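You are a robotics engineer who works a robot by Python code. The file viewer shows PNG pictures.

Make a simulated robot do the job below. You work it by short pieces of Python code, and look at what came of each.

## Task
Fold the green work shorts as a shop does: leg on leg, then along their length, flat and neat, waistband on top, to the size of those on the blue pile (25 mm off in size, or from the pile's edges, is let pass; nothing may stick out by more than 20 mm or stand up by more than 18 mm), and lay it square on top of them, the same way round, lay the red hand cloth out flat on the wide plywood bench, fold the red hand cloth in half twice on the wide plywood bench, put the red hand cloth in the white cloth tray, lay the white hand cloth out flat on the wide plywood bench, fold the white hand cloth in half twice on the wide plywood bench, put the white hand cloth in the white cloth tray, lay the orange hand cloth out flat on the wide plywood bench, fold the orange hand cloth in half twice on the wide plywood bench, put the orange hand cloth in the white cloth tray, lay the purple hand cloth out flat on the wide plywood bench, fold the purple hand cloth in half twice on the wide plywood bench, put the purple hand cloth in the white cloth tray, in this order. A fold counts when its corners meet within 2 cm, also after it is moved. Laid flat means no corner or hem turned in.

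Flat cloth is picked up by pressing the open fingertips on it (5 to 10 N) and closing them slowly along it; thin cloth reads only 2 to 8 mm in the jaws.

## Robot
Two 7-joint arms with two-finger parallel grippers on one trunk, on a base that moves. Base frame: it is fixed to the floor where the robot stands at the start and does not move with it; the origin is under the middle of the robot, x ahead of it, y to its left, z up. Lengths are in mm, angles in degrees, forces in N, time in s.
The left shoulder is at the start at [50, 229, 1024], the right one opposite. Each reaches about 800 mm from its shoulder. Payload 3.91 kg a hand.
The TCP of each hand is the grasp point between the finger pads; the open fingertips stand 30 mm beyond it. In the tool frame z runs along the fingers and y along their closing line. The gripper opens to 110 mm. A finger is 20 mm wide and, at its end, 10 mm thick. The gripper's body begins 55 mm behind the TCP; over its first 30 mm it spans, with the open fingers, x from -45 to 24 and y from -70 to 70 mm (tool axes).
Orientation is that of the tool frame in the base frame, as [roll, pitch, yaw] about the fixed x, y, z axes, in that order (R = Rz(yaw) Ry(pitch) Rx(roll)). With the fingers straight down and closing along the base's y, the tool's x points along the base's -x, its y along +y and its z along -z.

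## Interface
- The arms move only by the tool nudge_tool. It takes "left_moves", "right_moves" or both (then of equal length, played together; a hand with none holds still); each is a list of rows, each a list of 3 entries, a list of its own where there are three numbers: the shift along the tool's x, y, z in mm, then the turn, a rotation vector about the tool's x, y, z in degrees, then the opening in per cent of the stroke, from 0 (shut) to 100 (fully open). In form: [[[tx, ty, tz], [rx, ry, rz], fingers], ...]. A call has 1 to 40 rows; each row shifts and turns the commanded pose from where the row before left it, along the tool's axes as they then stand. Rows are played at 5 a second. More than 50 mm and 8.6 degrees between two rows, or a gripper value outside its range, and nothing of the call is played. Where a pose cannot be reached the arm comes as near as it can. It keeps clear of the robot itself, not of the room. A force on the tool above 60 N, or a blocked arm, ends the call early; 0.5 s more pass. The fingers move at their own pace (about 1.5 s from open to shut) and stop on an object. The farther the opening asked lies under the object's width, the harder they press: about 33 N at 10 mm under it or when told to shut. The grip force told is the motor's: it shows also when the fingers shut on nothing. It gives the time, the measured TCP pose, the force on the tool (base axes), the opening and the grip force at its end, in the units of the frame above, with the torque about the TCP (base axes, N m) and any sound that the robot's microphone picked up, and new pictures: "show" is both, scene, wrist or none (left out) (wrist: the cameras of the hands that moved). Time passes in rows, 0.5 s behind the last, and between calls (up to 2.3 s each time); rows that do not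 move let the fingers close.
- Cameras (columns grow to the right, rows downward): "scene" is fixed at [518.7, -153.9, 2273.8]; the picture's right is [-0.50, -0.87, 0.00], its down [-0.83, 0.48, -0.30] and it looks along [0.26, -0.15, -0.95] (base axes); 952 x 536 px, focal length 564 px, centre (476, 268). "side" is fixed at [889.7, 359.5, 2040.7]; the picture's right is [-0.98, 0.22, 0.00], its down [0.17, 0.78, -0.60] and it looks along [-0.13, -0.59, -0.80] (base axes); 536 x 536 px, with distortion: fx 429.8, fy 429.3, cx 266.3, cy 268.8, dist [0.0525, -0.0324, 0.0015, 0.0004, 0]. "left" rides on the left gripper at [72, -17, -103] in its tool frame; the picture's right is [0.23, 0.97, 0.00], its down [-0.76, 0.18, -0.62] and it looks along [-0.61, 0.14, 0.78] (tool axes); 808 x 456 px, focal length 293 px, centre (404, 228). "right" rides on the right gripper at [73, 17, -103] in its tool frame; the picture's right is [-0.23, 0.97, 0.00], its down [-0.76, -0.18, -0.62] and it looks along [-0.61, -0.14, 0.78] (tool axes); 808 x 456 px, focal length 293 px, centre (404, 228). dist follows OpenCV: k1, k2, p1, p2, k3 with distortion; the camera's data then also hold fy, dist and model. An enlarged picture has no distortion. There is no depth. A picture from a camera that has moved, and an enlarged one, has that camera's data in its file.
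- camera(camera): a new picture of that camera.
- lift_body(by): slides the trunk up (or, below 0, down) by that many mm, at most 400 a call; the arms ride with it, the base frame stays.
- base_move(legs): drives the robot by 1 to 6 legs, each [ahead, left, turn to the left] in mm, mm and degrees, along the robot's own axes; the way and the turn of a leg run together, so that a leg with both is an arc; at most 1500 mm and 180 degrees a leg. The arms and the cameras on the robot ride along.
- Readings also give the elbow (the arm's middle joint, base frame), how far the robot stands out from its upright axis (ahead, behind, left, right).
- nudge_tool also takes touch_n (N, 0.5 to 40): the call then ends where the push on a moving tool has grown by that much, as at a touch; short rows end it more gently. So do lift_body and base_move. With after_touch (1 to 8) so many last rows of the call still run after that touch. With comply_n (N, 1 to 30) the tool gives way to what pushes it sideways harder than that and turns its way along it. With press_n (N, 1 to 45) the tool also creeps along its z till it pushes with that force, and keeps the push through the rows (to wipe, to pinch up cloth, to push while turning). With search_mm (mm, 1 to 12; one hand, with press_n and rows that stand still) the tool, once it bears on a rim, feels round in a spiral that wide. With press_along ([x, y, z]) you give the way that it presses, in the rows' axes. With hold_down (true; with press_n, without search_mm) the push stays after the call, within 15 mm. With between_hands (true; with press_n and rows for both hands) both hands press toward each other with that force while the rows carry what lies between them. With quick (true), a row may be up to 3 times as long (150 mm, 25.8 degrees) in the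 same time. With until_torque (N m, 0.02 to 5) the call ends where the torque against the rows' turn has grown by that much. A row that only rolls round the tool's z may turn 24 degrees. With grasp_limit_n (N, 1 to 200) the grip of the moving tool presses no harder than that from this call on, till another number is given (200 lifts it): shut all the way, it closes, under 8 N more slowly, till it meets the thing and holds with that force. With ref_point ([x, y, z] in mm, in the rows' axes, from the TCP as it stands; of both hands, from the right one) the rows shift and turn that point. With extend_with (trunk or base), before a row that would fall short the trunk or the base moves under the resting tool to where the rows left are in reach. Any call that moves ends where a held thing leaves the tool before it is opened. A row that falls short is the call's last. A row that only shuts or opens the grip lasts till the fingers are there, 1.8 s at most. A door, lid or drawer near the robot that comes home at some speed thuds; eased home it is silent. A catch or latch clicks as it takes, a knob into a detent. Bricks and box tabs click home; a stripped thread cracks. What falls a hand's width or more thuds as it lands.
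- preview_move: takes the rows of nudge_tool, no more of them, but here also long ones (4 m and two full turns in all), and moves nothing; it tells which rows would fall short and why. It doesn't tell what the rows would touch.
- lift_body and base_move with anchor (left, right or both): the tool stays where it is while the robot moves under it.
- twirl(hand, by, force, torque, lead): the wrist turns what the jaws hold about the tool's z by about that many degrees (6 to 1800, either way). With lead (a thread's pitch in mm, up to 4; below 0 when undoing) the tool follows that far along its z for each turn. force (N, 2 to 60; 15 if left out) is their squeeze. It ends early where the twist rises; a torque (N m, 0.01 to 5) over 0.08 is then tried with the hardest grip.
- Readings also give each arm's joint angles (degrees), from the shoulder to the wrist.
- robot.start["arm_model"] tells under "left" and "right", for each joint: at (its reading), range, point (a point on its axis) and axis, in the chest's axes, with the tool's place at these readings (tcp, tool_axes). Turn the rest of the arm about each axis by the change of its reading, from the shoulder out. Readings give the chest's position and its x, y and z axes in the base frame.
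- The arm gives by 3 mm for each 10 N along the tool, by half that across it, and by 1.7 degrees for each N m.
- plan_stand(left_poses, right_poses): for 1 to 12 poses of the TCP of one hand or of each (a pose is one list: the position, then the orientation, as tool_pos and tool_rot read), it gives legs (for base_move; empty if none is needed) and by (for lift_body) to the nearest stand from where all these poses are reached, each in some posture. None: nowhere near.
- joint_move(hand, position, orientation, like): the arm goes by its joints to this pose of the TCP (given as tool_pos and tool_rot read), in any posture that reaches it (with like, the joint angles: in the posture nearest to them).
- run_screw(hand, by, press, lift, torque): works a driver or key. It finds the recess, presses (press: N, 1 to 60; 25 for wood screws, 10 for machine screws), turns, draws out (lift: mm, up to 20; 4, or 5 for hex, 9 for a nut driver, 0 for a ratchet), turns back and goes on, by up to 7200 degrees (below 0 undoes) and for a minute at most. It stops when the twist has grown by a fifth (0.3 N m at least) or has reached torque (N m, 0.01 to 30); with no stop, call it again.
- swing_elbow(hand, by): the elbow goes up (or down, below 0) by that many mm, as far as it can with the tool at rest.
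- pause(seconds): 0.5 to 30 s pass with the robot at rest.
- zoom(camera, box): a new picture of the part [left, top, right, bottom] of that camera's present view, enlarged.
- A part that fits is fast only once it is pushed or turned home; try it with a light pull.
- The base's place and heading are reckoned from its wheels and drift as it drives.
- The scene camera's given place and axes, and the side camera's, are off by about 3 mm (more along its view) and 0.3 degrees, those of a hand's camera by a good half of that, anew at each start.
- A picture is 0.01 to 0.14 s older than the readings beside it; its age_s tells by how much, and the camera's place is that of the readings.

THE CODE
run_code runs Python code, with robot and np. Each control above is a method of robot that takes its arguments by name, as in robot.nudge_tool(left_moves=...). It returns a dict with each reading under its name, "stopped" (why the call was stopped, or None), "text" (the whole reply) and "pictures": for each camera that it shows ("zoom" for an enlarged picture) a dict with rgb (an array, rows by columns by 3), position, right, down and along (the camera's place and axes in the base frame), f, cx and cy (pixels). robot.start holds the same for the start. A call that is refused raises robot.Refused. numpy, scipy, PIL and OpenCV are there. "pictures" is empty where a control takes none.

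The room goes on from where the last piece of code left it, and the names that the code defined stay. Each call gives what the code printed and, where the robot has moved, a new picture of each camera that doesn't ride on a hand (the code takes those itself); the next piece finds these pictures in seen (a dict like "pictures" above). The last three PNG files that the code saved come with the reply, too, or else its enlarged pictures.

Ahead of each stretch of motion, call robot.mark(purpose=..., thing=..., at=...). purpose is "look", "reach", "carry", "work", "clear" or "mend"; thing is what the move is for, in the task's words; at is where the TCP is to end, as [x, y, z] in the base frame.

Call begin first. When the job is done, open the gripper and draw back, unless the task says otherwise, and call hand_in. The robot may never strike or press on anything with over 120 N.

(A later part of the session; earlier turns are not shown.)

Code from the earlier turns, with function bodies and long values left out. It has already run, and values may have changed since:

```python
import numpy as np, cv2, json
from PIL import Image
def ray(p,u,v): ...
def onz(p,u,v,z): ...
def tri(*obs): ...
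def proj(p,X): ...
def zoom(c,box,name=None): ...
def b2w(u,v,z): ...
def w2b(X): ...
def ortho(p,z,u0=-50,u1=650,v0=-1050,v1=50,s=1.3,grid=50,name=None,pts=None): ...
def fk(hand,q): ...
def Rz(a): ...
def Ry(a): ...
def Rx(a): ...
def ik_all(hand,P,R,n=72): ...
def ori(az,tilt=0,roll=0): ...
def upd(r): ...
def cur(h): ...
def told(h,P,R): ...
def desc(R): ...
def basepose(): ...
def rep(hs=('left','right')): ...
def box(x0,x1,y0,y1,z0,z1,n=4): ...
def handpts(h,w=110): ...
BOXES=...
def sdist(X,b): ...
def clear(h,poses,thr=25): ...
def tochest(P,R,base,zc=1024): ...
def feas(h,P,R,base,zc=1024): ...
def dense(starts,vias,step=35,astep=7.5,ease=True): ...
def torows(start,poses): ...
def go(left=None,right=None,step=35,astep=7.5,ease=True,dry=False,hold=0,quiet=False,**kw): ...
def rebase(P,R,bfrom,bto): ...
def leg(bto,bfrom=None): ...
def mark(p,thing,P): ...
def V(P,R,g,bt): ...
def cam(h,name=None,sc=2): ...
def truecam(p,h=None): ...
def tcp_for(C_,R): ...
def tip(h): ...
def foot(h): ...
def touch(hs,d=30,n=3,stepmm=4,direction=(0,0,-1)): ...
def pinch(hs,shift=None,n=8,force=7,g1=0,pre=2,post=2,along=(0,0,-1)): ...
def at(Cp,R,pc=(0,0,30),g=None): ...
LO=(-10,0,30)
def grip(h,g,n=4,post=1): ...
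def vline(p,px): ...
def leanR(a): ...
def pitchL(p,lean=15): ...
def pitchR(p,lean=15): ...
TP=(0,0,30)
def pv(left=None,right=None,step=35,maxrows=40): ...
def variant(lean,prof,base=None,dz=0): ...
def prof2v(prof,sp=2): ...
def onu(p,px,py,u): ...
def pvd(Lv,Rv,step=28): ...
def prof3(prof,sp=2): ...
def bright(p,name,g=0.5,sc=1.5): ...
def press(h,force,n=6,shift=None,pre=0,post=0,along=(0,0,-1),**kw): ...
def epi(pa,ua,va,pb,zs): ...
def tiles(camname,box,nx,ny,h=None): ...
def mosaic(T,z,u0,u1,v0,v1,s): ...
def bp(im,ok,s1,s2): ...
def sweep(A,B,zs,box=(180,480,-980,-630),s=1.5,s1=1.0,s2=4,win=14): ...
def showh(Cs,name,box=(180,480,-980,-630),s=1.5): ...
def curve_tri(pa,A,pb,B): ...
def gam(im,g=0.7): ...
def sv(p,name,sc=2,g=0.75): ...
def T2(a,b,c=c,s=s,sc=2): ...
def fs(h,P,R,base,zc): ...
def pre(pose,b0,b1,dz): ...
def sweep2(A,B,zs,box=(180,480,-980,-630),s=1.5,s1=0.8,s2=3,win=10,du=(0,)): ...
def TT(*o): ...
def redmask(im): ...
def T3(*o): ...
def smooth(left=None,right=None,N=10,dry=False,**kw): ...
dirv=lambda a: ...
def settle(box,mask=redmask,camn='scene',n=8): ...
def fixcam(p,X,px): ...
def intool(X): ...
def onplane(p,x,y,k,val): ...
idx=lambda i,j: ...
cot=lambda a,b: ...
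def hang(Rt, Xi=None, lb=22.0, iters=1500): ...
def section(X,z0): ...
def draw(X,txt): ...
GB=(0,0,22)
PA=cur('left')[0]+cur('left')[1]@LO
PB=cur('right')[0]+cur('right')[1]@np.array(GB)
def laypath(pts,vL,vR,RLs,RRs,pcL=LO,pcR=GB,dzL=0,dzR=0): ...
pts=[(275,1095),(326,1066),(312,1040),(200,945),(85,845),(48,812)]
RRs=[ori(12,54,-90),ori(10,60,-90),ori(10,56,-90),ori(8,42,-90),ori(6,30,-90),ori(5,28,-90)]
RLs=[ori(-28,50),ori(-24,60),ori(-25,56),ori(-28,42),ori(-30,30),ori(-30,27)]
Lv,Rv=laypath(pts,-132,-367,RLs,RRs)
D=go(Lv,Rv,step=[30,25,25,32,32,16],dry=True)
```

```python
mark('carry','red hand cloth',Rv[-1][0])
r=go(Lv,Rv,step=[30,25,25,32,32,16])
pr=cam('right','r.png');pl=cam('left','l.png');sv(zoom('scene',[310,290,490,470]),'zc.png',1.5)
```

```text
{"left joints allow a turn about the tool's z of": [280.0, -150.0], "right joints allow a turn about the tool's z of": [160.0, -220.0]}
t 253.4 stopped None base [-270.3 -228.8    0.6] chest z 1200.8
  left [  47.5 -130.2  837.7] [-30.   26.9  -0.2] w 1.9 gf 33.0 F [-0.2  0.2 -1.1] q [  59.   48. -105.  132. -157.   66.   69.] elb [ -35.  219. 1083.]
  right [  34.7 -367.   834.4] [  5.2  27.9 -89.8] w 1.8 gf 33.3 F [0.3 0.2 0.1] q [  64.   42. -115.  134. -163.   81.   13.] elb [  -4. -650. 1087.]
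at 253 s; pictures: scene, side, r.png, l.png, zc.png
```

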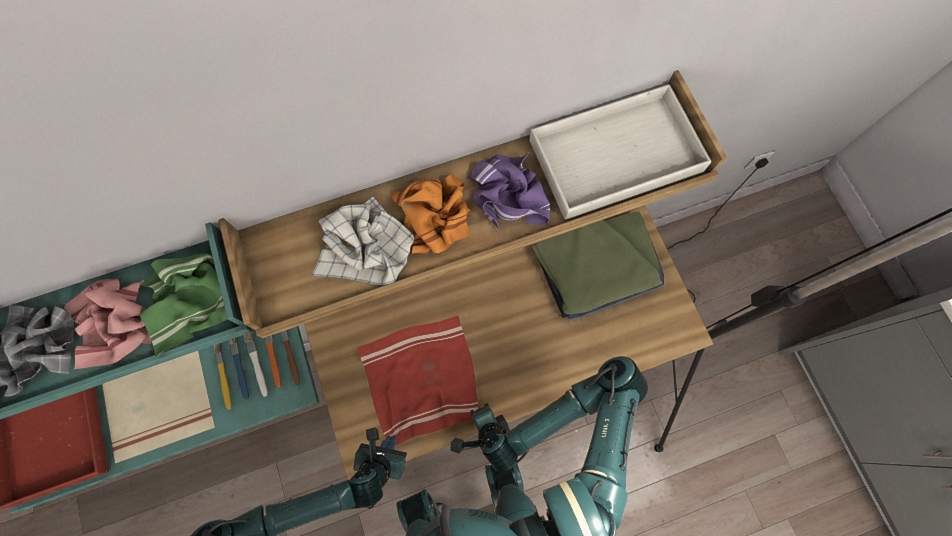

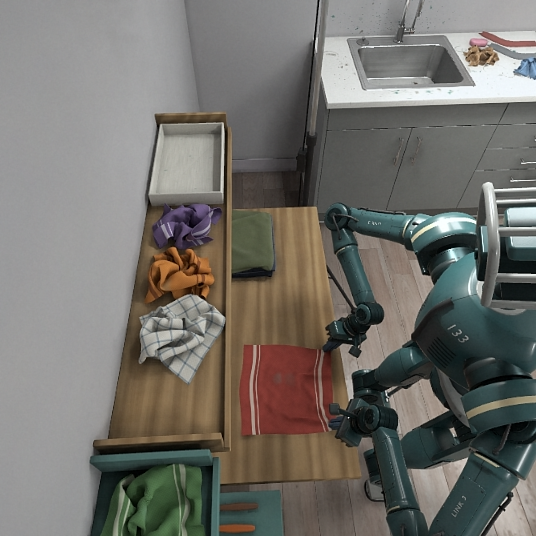

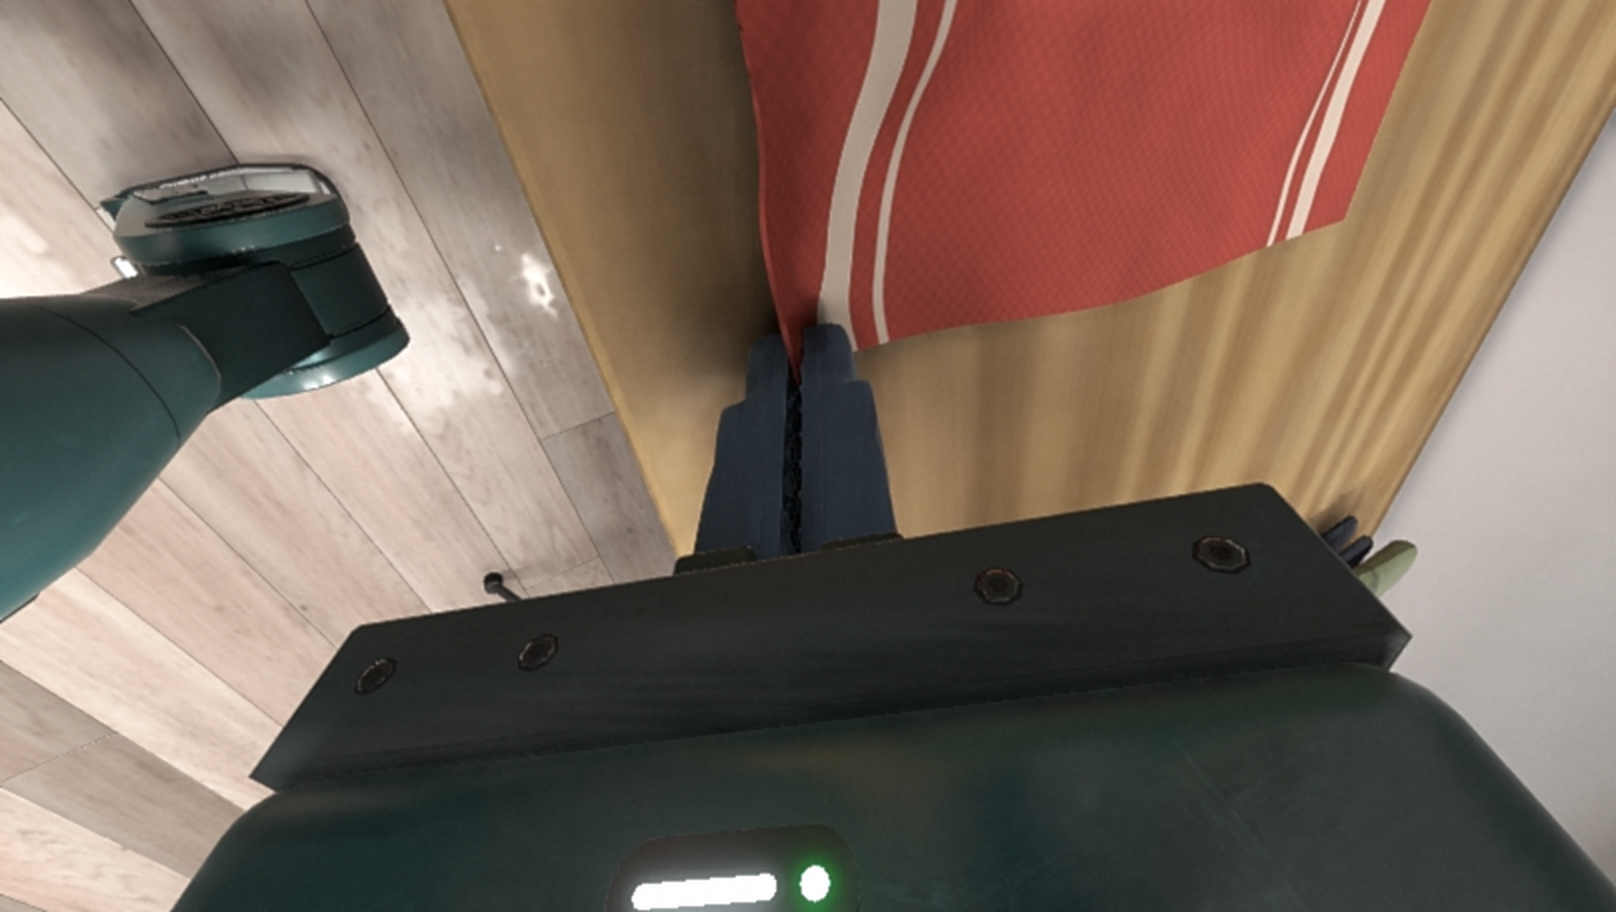

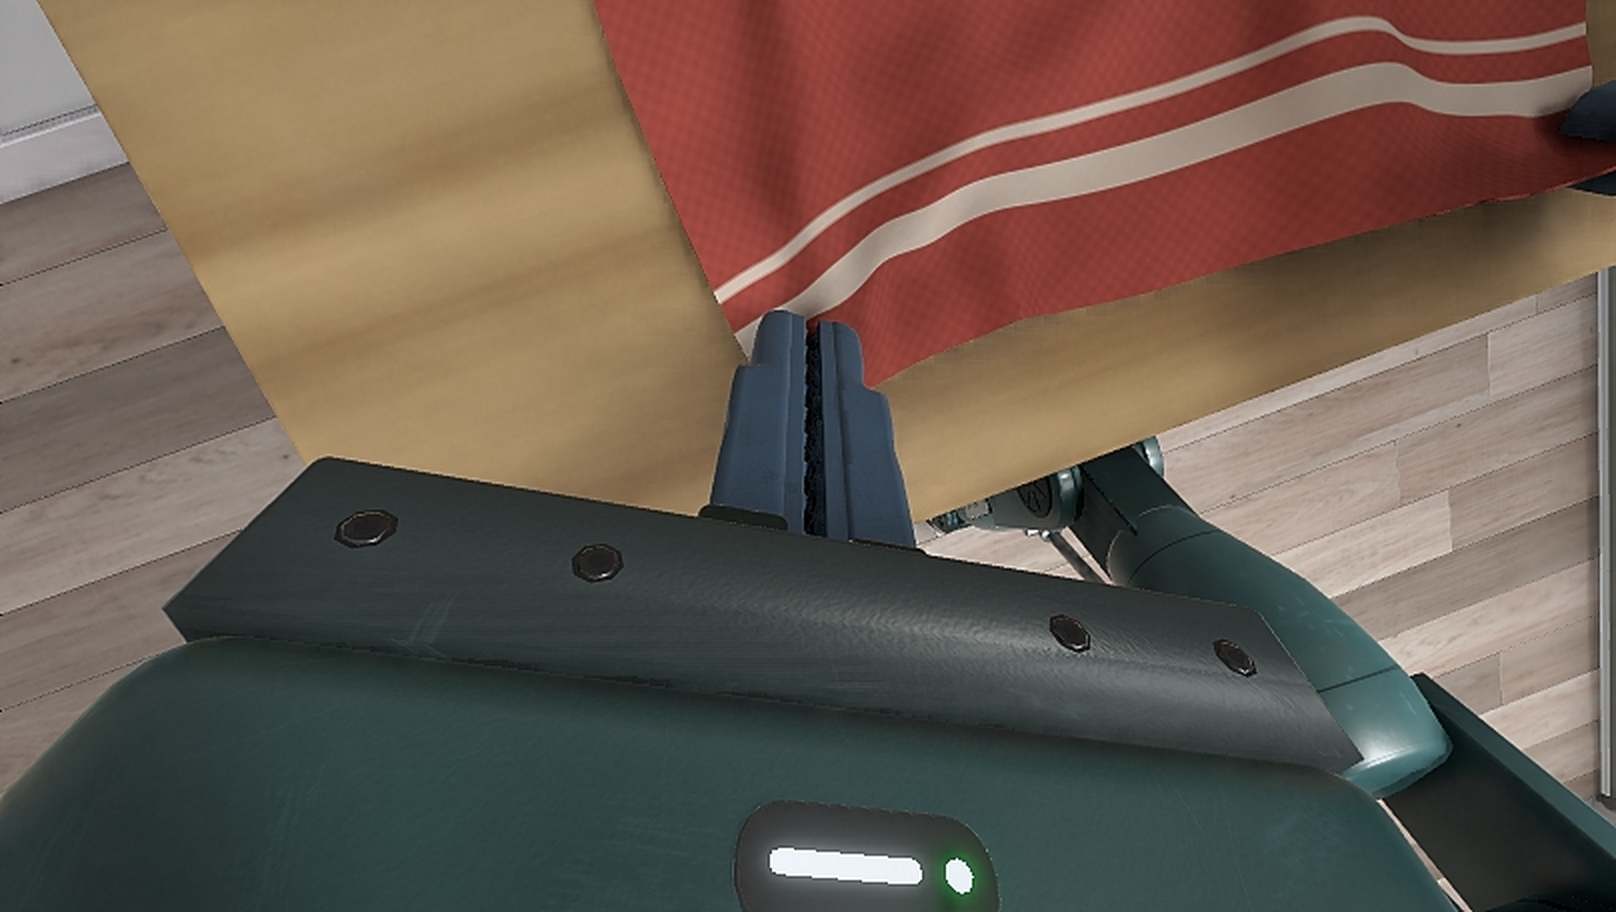

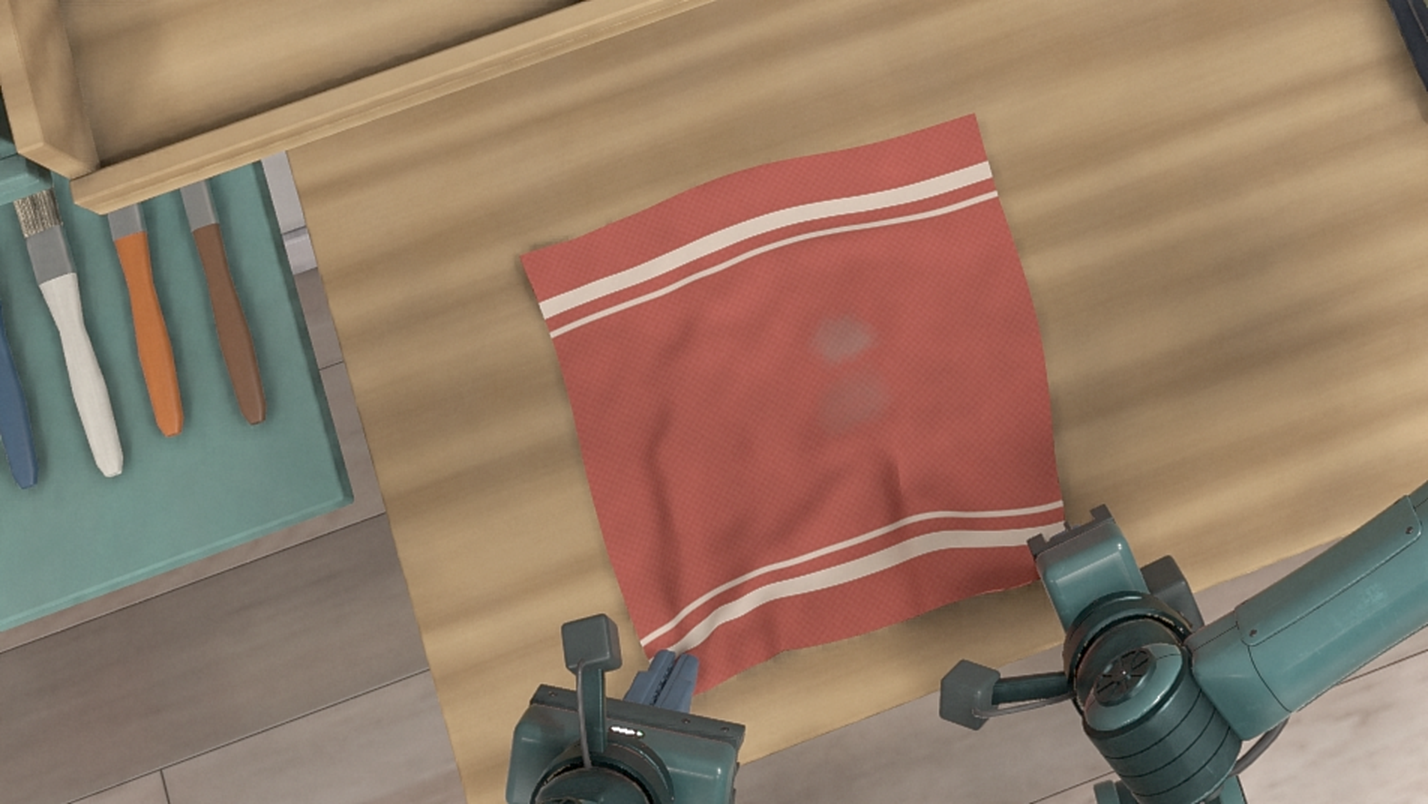

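```python
PL,RL=cur('left');PR,RR=cur('right')
Lv=[(PL+[0,1,3],RL,16),(PL+[-4,3,28],RL,20),at((110,-128,860),ori(-60,18),TP,32),at((166,-130,850),ori(-90,15),TP,36)]
Rv=[(PR+[-3,-1,4],RR,14),(PR+[-14,-2,30],RR,16),at((100,-368,865),Ry(-12)@ori(90,8),TP,32),at((166,-368,850),ori(90,15),TP,36)]
D=go(Lv,Rv,step=[2.5,15,35,30],dry=True)
mark('clear','red hand cloth',Rv[-1][0])
r=go(Lv,Rv,step=[2.5,15,35,30])
pr=cam('right','r.png');pl=cam('left','l.png');sv(zoom('scene',[310,290,490,470]),'zc.png',1.5)
```

```text
rows 14 {'left': {('fing', 'bench'): (6, 0)}, 'right': {('fing', 'bench'): (3, 1)}}
every row is in reach
{"left joints allow a turn about the tool's z of": [140.0, -200.0], "right joints allow a turn about the tool's z of": [200.0, -140.0]}
t 256.8 stopped None base [-270.4 -228.8    0.6] chest z 1199.9
  left [ 166.7 -121.8  879.8] [-89.9  15.3  -0. ] w 38.8 gf 0.1 F [-0.3 -0.5 -0.6] q [  82.   40. -104.  101.  -92.   59.  -30.] elb [  22.  188. 1159.]
  right [ 165.4 -375.6  879.2] [89.7 14.9 -0.4] w 37.5 gf 0.1 F [ 0.1  0.2 -0.2] q [ 77.  44. -98. 103. -96.  62. -32.] elb [   9. -658. 1144.]
at 257 s; pictures: scene, side, r.png, l.png, zc.png
```

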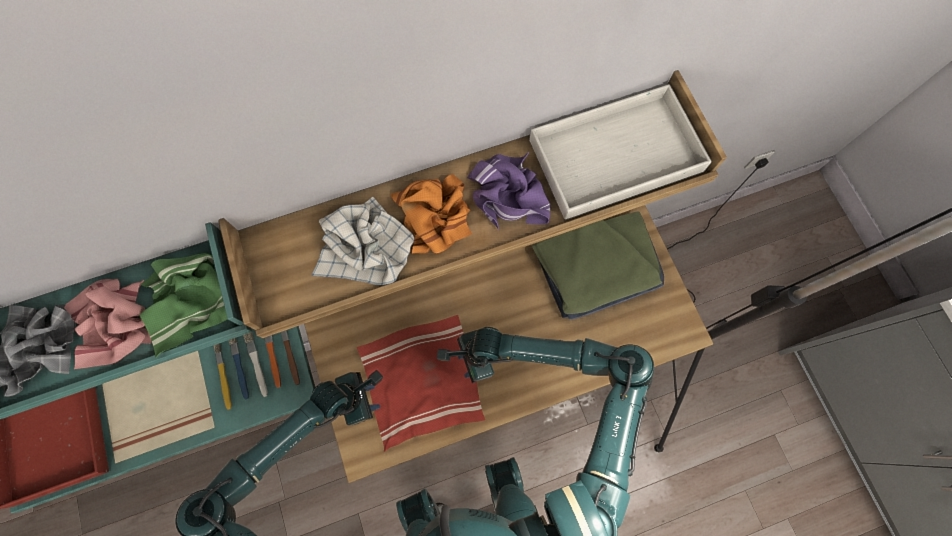

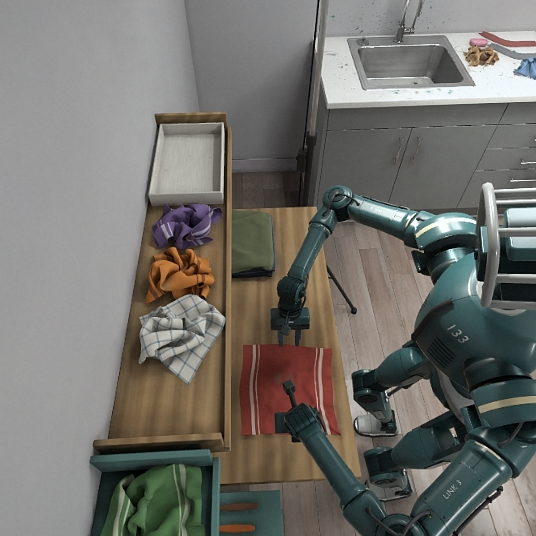

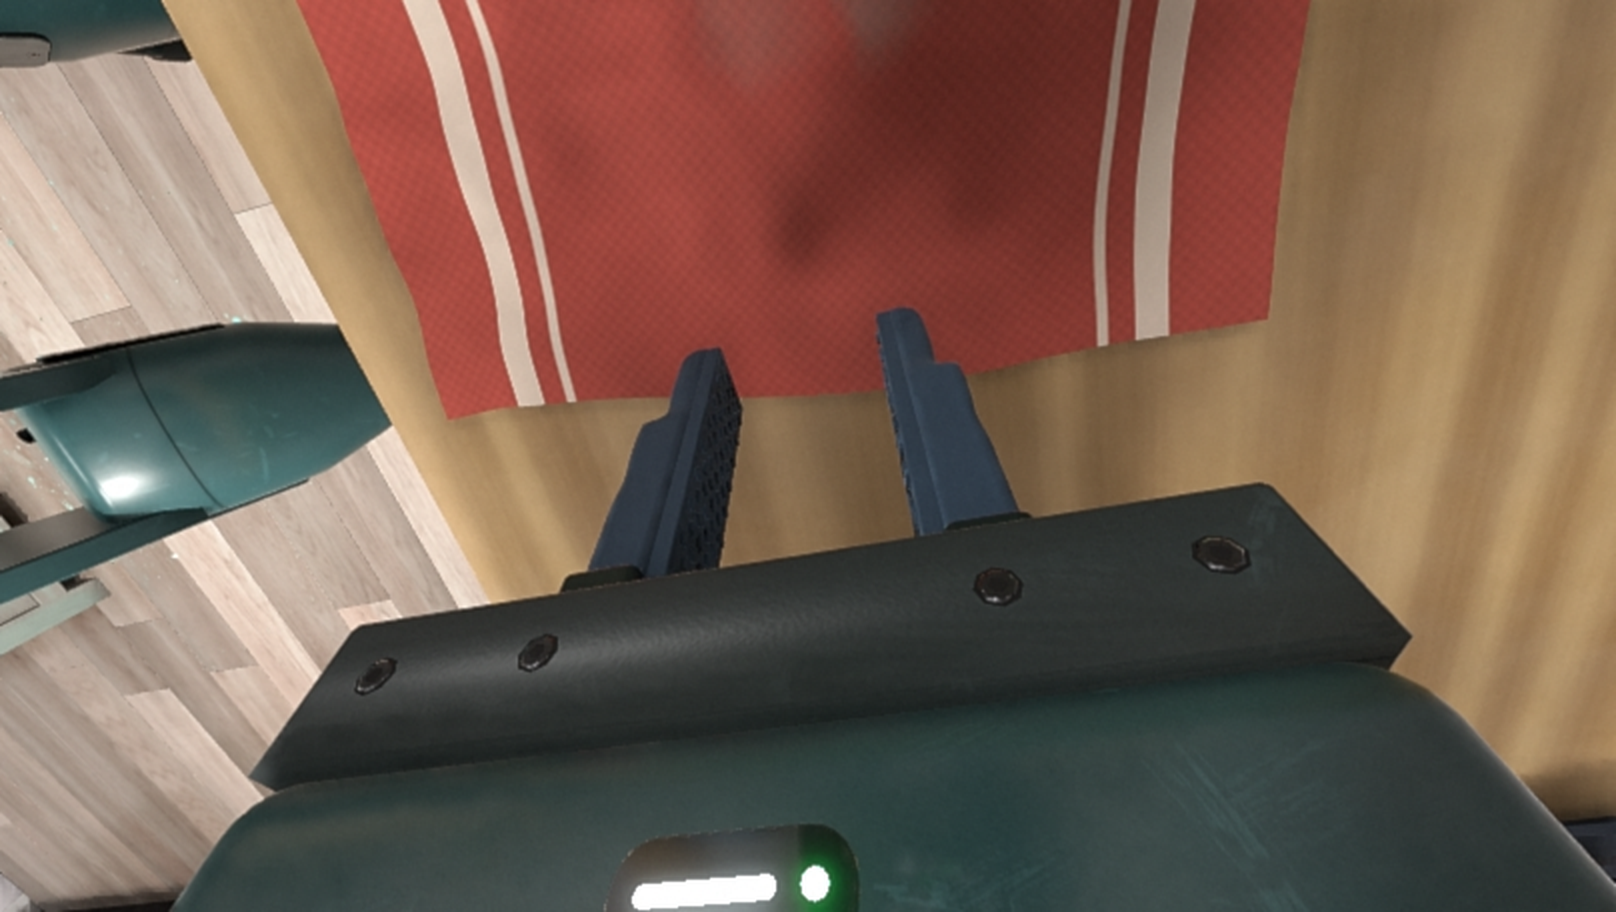

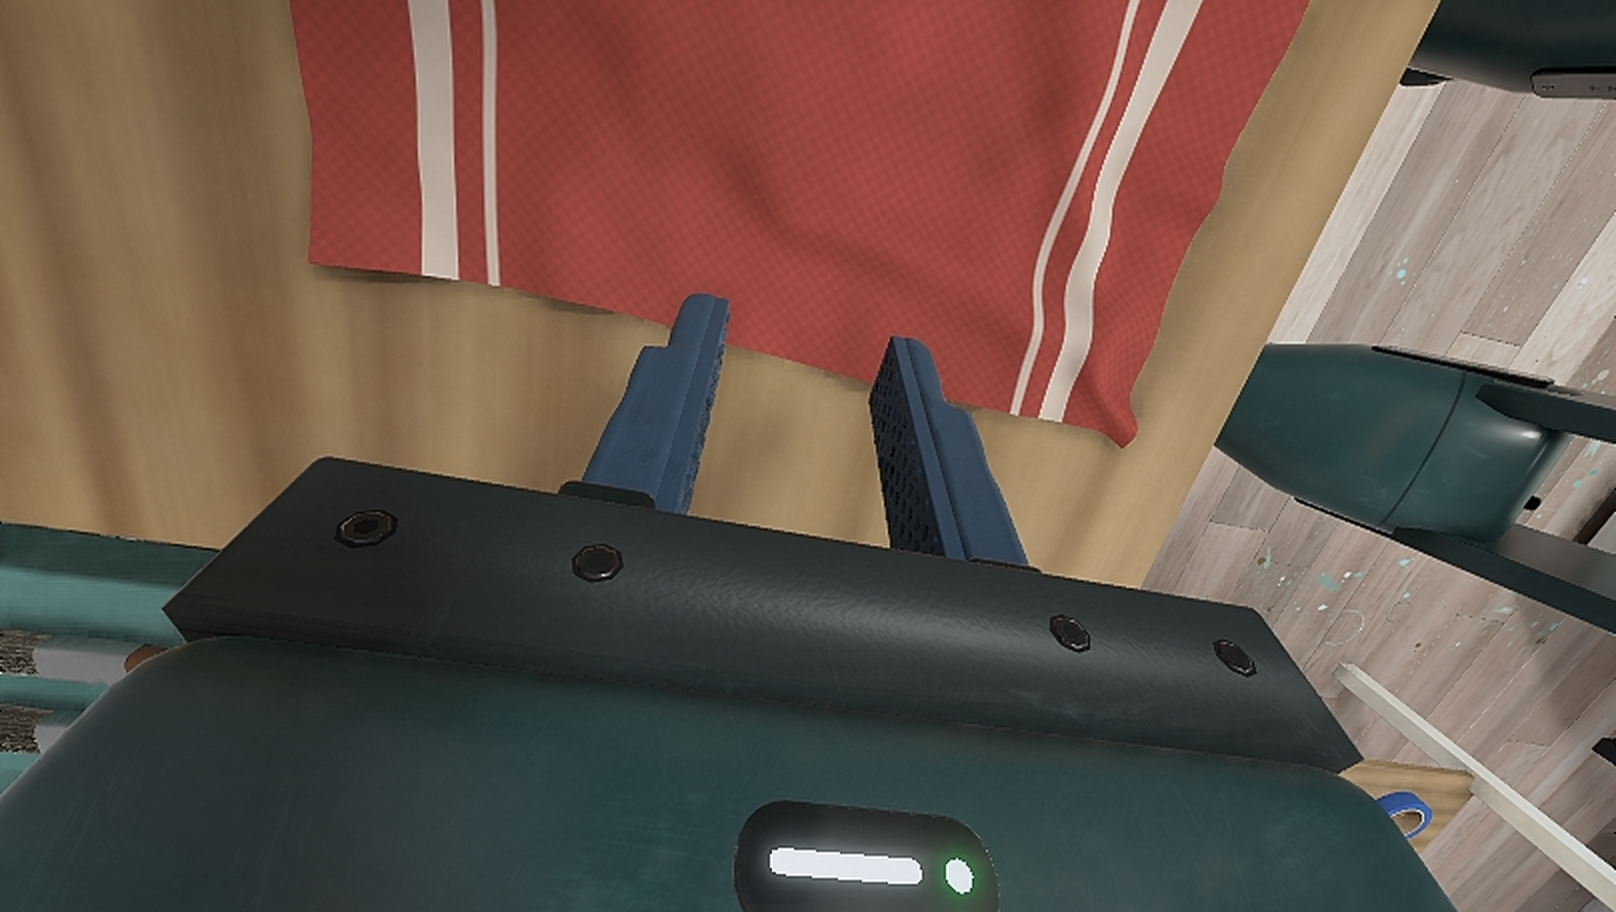

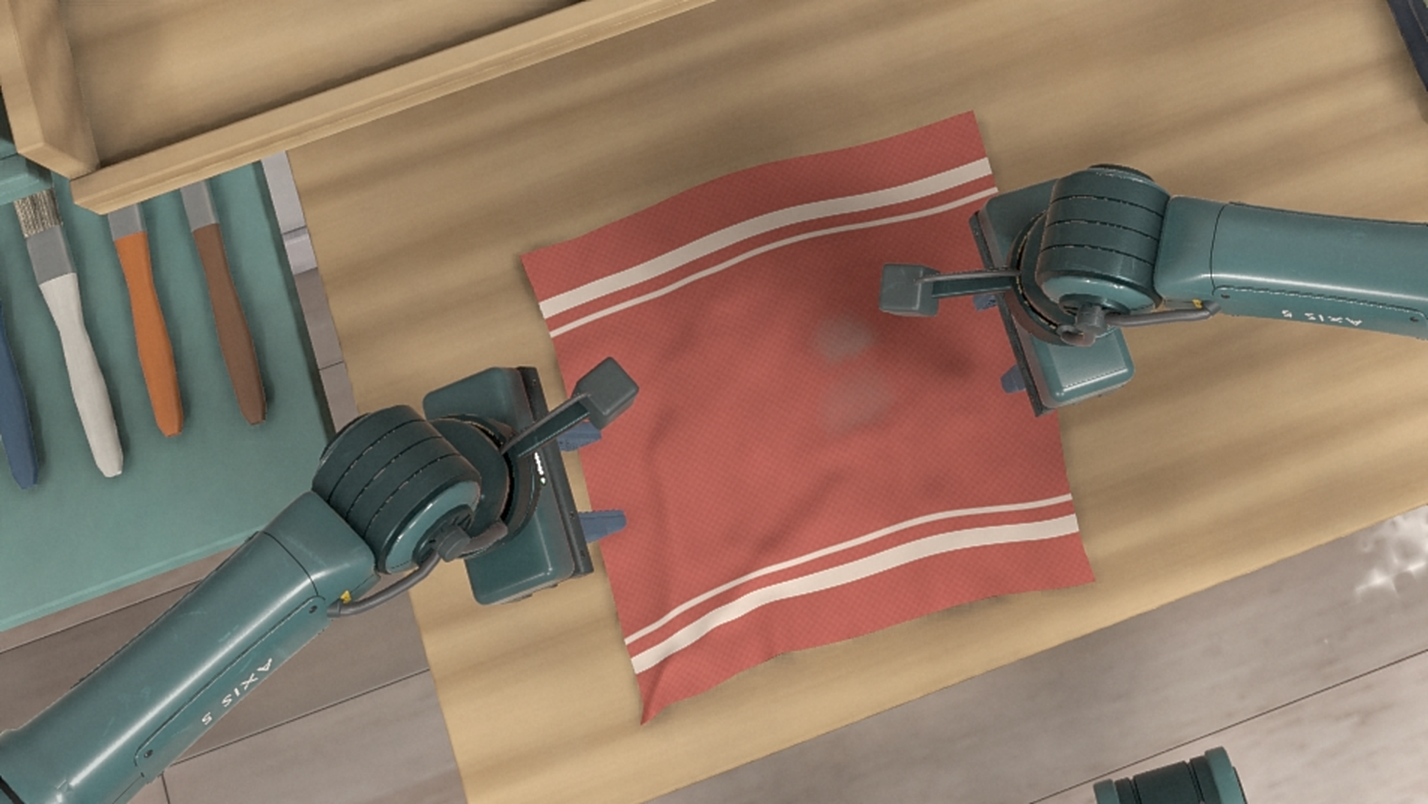

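```python
rep()
```

```text
t 256.8 stopped None base [-270.4 -228.8    0.6] chest z 1199.9
  left [ 166.7 -121.8  879.8] [-89.9  15.3  -0. ] w 38.8 gf 0.1 F [-0.3 -0.5 -0.6] q [  82.   40. -104.  101.  -92.   59.  -30.] elb [  22.  188. 1159.]
  right [ 165.4 -375.6  879.2] [89.7 14.9 -0.4] w 37.5 gf 0.1 F [ 0.1  0.2 -0.2] q [ 77.  44. -98. 103. -96.  62. -32.] elb [   9. -658. 1144.]
at 257 s; pictures: none, as the robot has not moved
```

```python
print(BOXES)
pl=cam('left','l.png');pr=cam('right','r.png')
ps=zoom('scene',[290,250,560,460])
ortho(ps,801,-20,360,-450,-30,2.2,20,'o.png');
```

```text
{'shelf': ([320, -1015, 1140], [560, 12, 1155]), 'sideL': ([331, -2, 1140], [560, 12, 1230]), 'sideR': ([331, -1015, 1140], [560, -1000, 1230]), 'wall': ([556, -2000, 0], [700, 2000, 2500]), 'bench': ([0, -1000, 770], [560, 0, 800]), 'tealshelf': ([325, 25, 1130], [560, 800, 1230]), 'pole': ([15, -1172, 0], [60, -1127, 2000]), 'pile': ([191, -965, 800], [462, -651, 825]), 'tray': ([335, -980, 1155], [548, -640, 1216]), 'lip': ([320, -1015, 1140], [333, 12, 1170])}
at 257 s; pictures: l.png, r.png, o.png
```

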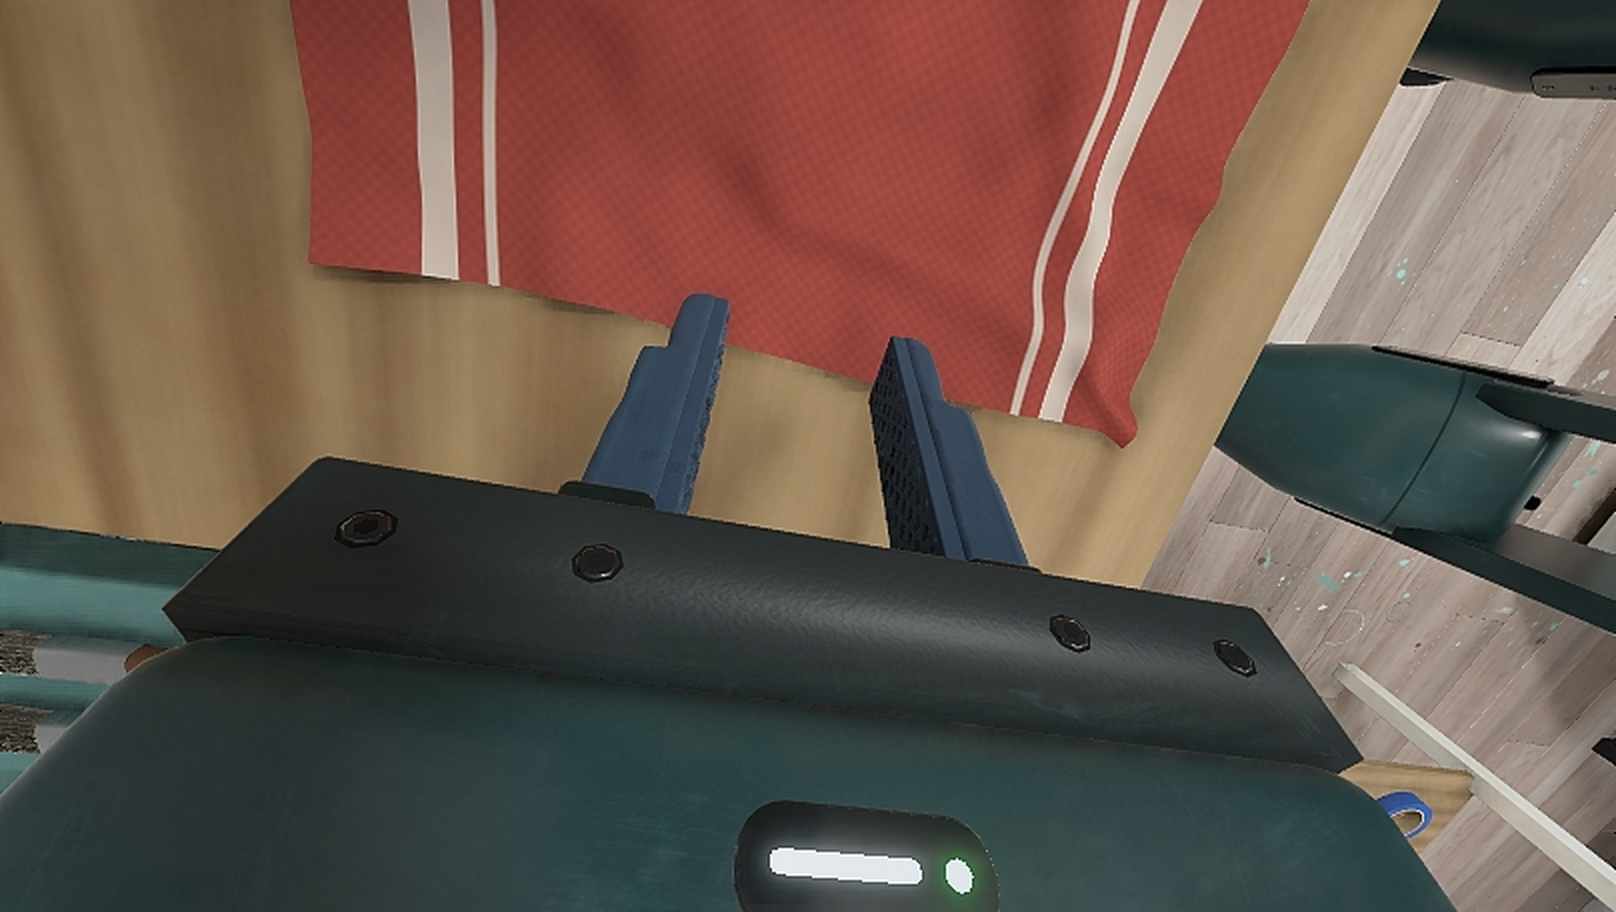

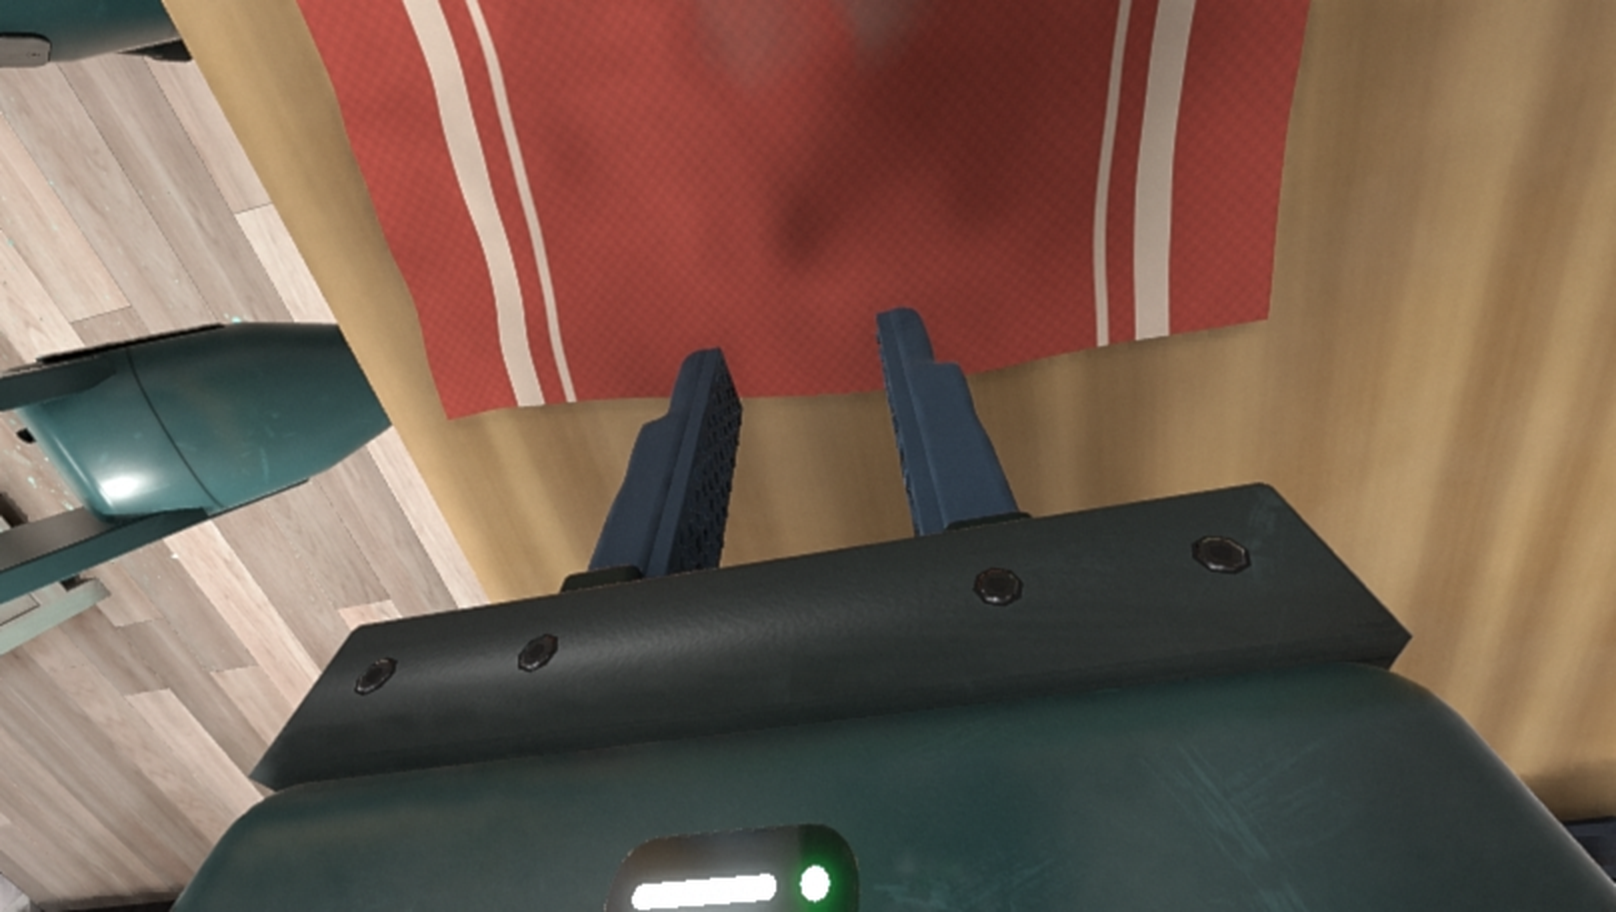

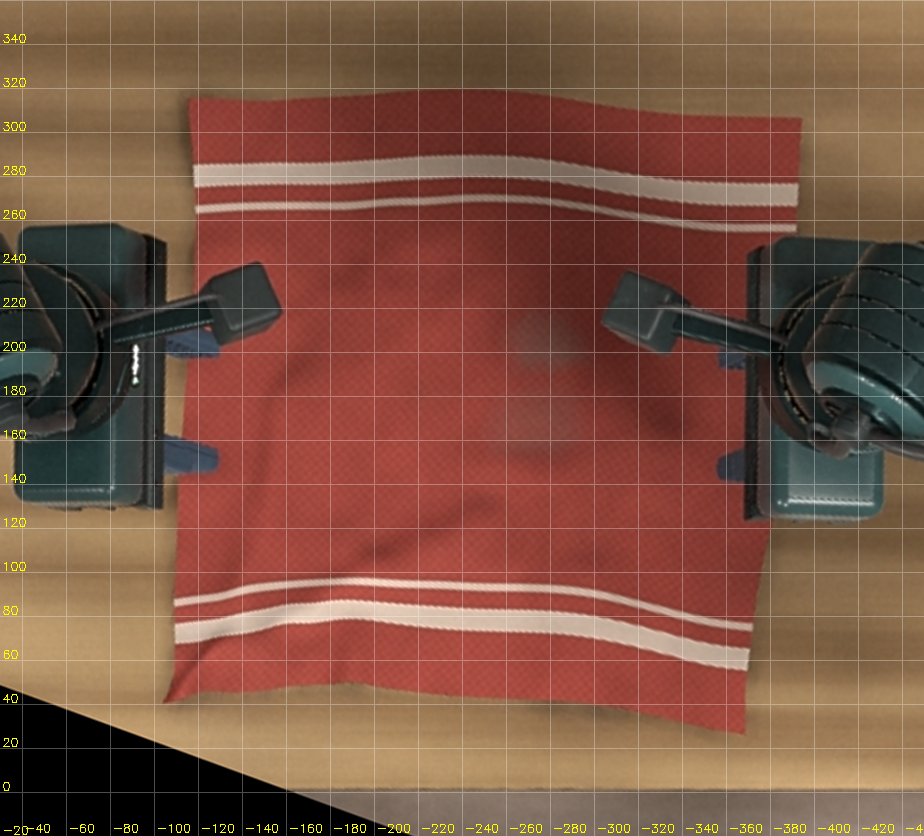

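```python
tl=truecam(pl,'left');tr=truecam(pr,'right')
def Z(p,x,y,z=802,sc=2): return w2b(onz(p,x/sc,y/sc,z)).round(1)
Lf,Ln=Z(tl,308,262,803),Z(tl,1124,447,804);Rn,Rf=Z(tr,448,419),Z(tr,1269,319)
print(Lf,Ln,Rf,Rn,np.linalg.norm(Lf-Ln),np.linalg.norm(Rf-Rn))
print('mid',(Lf+Ln)/2,(Rf+Rn)/2)
# stripes
print([Z(tl,*q) for q in[(423,274),(459,279),(493,286),(1016,414),(1040,418),(1063,422),(780,362)]])
print([Z(tr,*q) for q in[(519,407),(544,405),(572,402),(1103,346),(1136,341),(1169,334),(810,396)]])
a=ortho(tl,802,-20,360,-300,-30,2.2,20,'ol.png');b=ortho(tr,802,-20,360,-450,-180,2.2,20,'or.png')
Image.fromarray(np.hstack([np.array(Image.open('ol.png')),np.array(Image.open('or.png'))])).save('o2.png')
```

```text
[ 315.6 -116.7  803. ] [  37.8 -111.2  804. ] [ 306.9 -397.2  802. ] [  23.5 -374.5  802. ] 277.8562398075667 284.30766785297925
mid [ 176.7 -114.   803.5] [ 165.2 -385.9  802. ]
[array([ 283.4, -120.2,  802. ]), array([ 272.8, -121. ,  802. ]), array([ 262.7, -121. ,  802. ]), array([  82. , -114.7,  802. ]), array([  72.6, -115. ,  802. ]), array([  63.5, -115.3,  802. ]), array([ 169.5, -115.8,  802. ])]
[array([  52.2, -375.6,  802. ]), array([  61.7, -376.7,  802. ]), array([  72.4, -377.7,  802. ]), array([ 256.1, -395.4,  802. ]), array([ 266.5, -395.9,  802. ]), array([ 276.7, -395.7,  802. ]), array([ 157.5, -392.8,  802. ])]
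at 257 s; pictures: ol.png, or.png, o2.png
```

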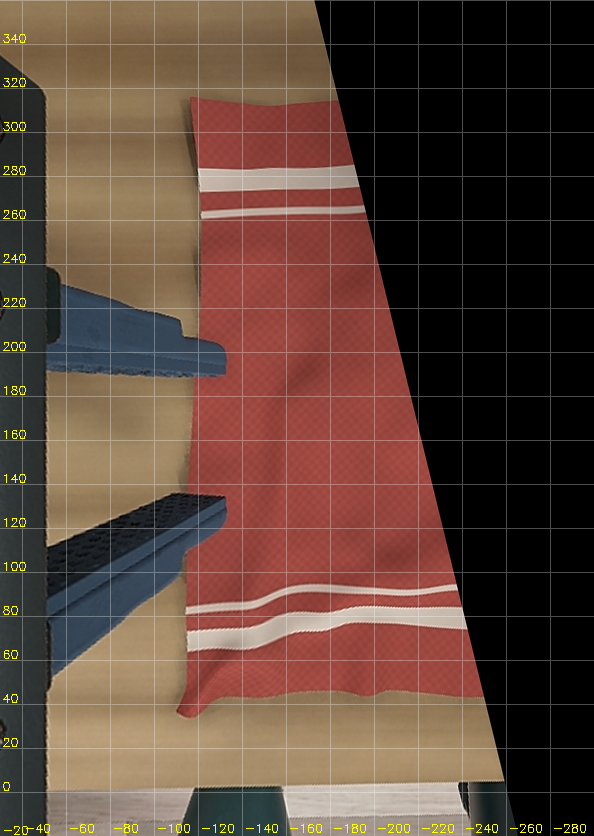

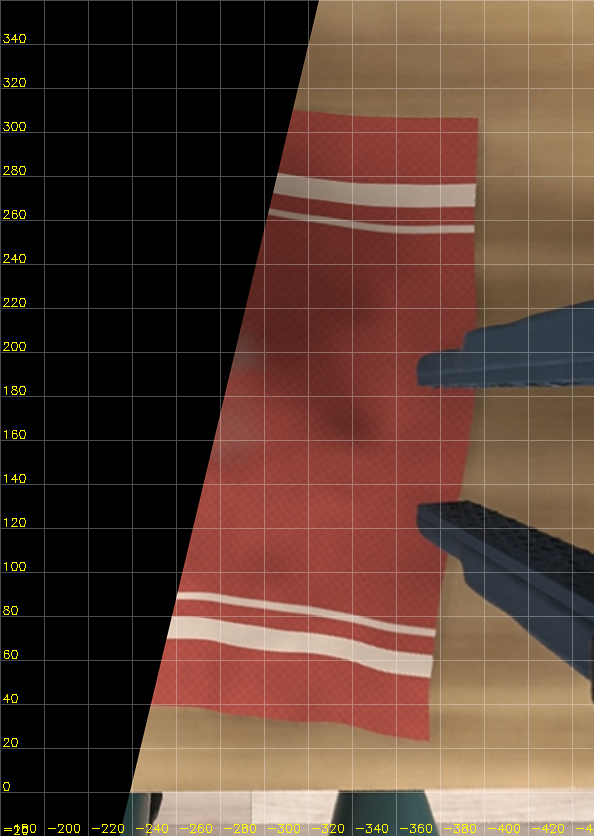

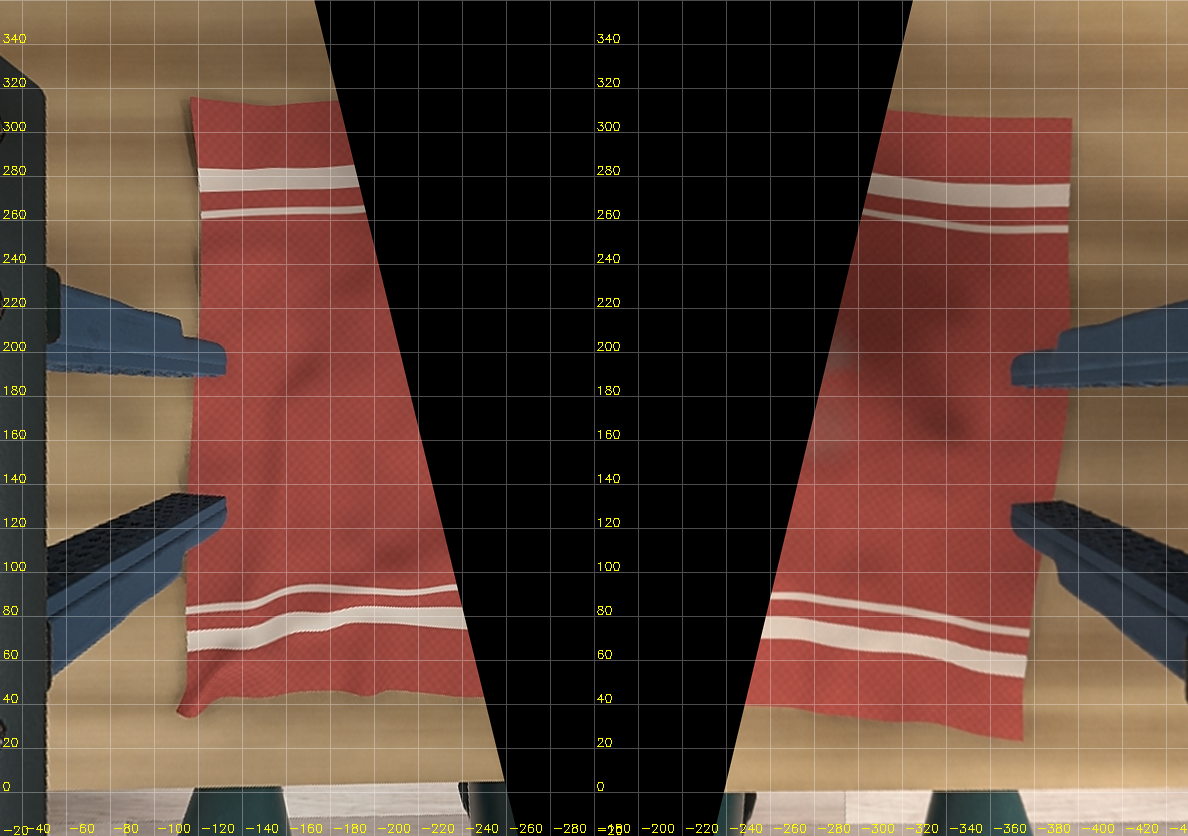

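```python
z1=zoom('left',[505,150,615,240],'z1.png')
px=proj(seen['scene'],b2w(45,-120,802));print(px)
z2=zoom('scene',[px[0]-22,px[1]-16,px[0]+22,px[1]+16],'z2.png')
px=proj(seen['side'],b2w(45,-120,802));print(px)
z3=zoom('side',[px[0]-25,px[1]-25,px[0]+25,px[1]+25],'z3.png')
```

```text
[389.2 448.4]
[337.  430.4]
at 257 s; pictures: z1.png, z2.png, z3.png
```

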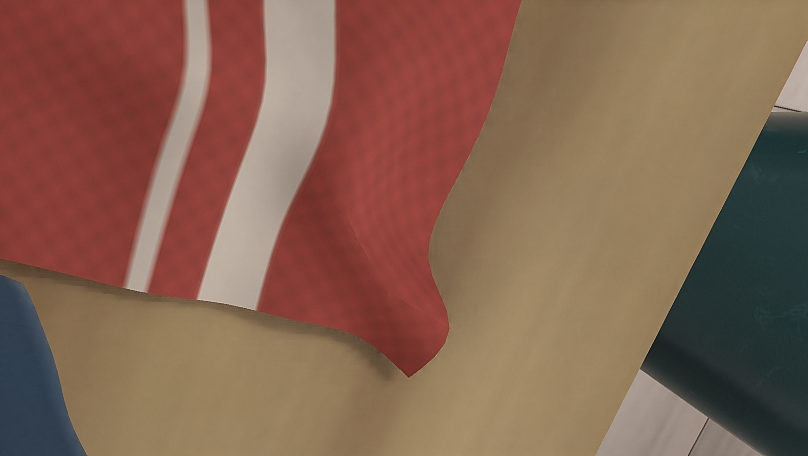

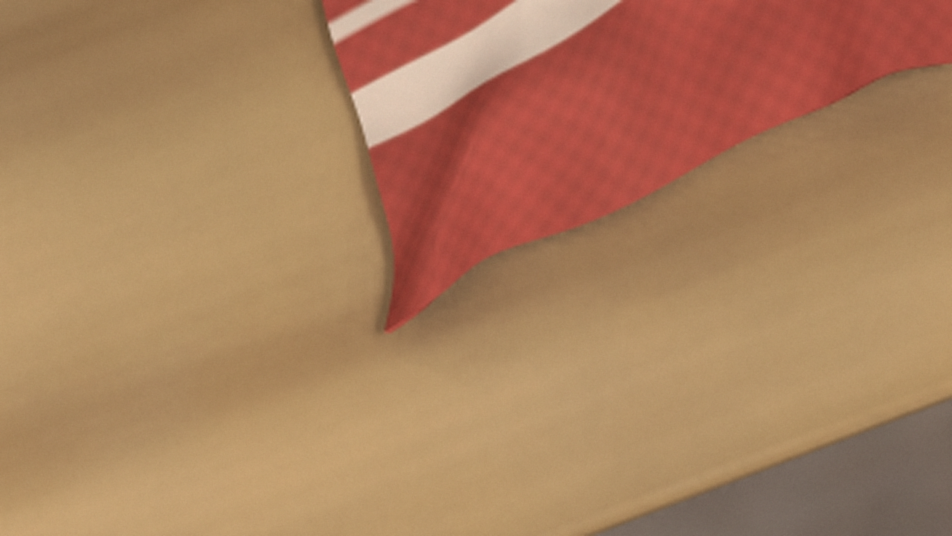

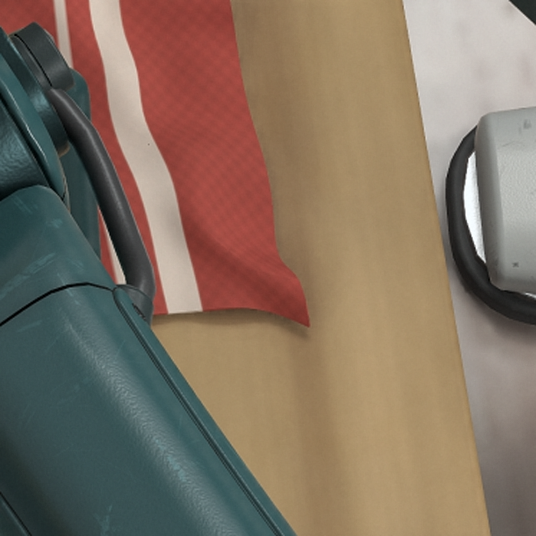

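```python
t1=truecam(z1,'left')
print(T3((t1,409,377,1),(z2,388,331,1),(z3,309,326,1)))
print(T3((t1,258,310,1),(z2,369,147,1),(z3,202,311,1)))
print(T3((t1,198,299,1),(z2,352,94,1),(z3,168,314,1)))
```

```text
(array([  38.1, -106.4,  802.7]), [3.6, 3.2, 2.2])
(array([  65.2, -111.7,  802.6]), [3.7, 3.2, 2.2])
(array([  73.9, -111.4,  801.6]), [3.5, 3.1, 2.0])
at 257 s; pictures: none, as the robot has not moved
```

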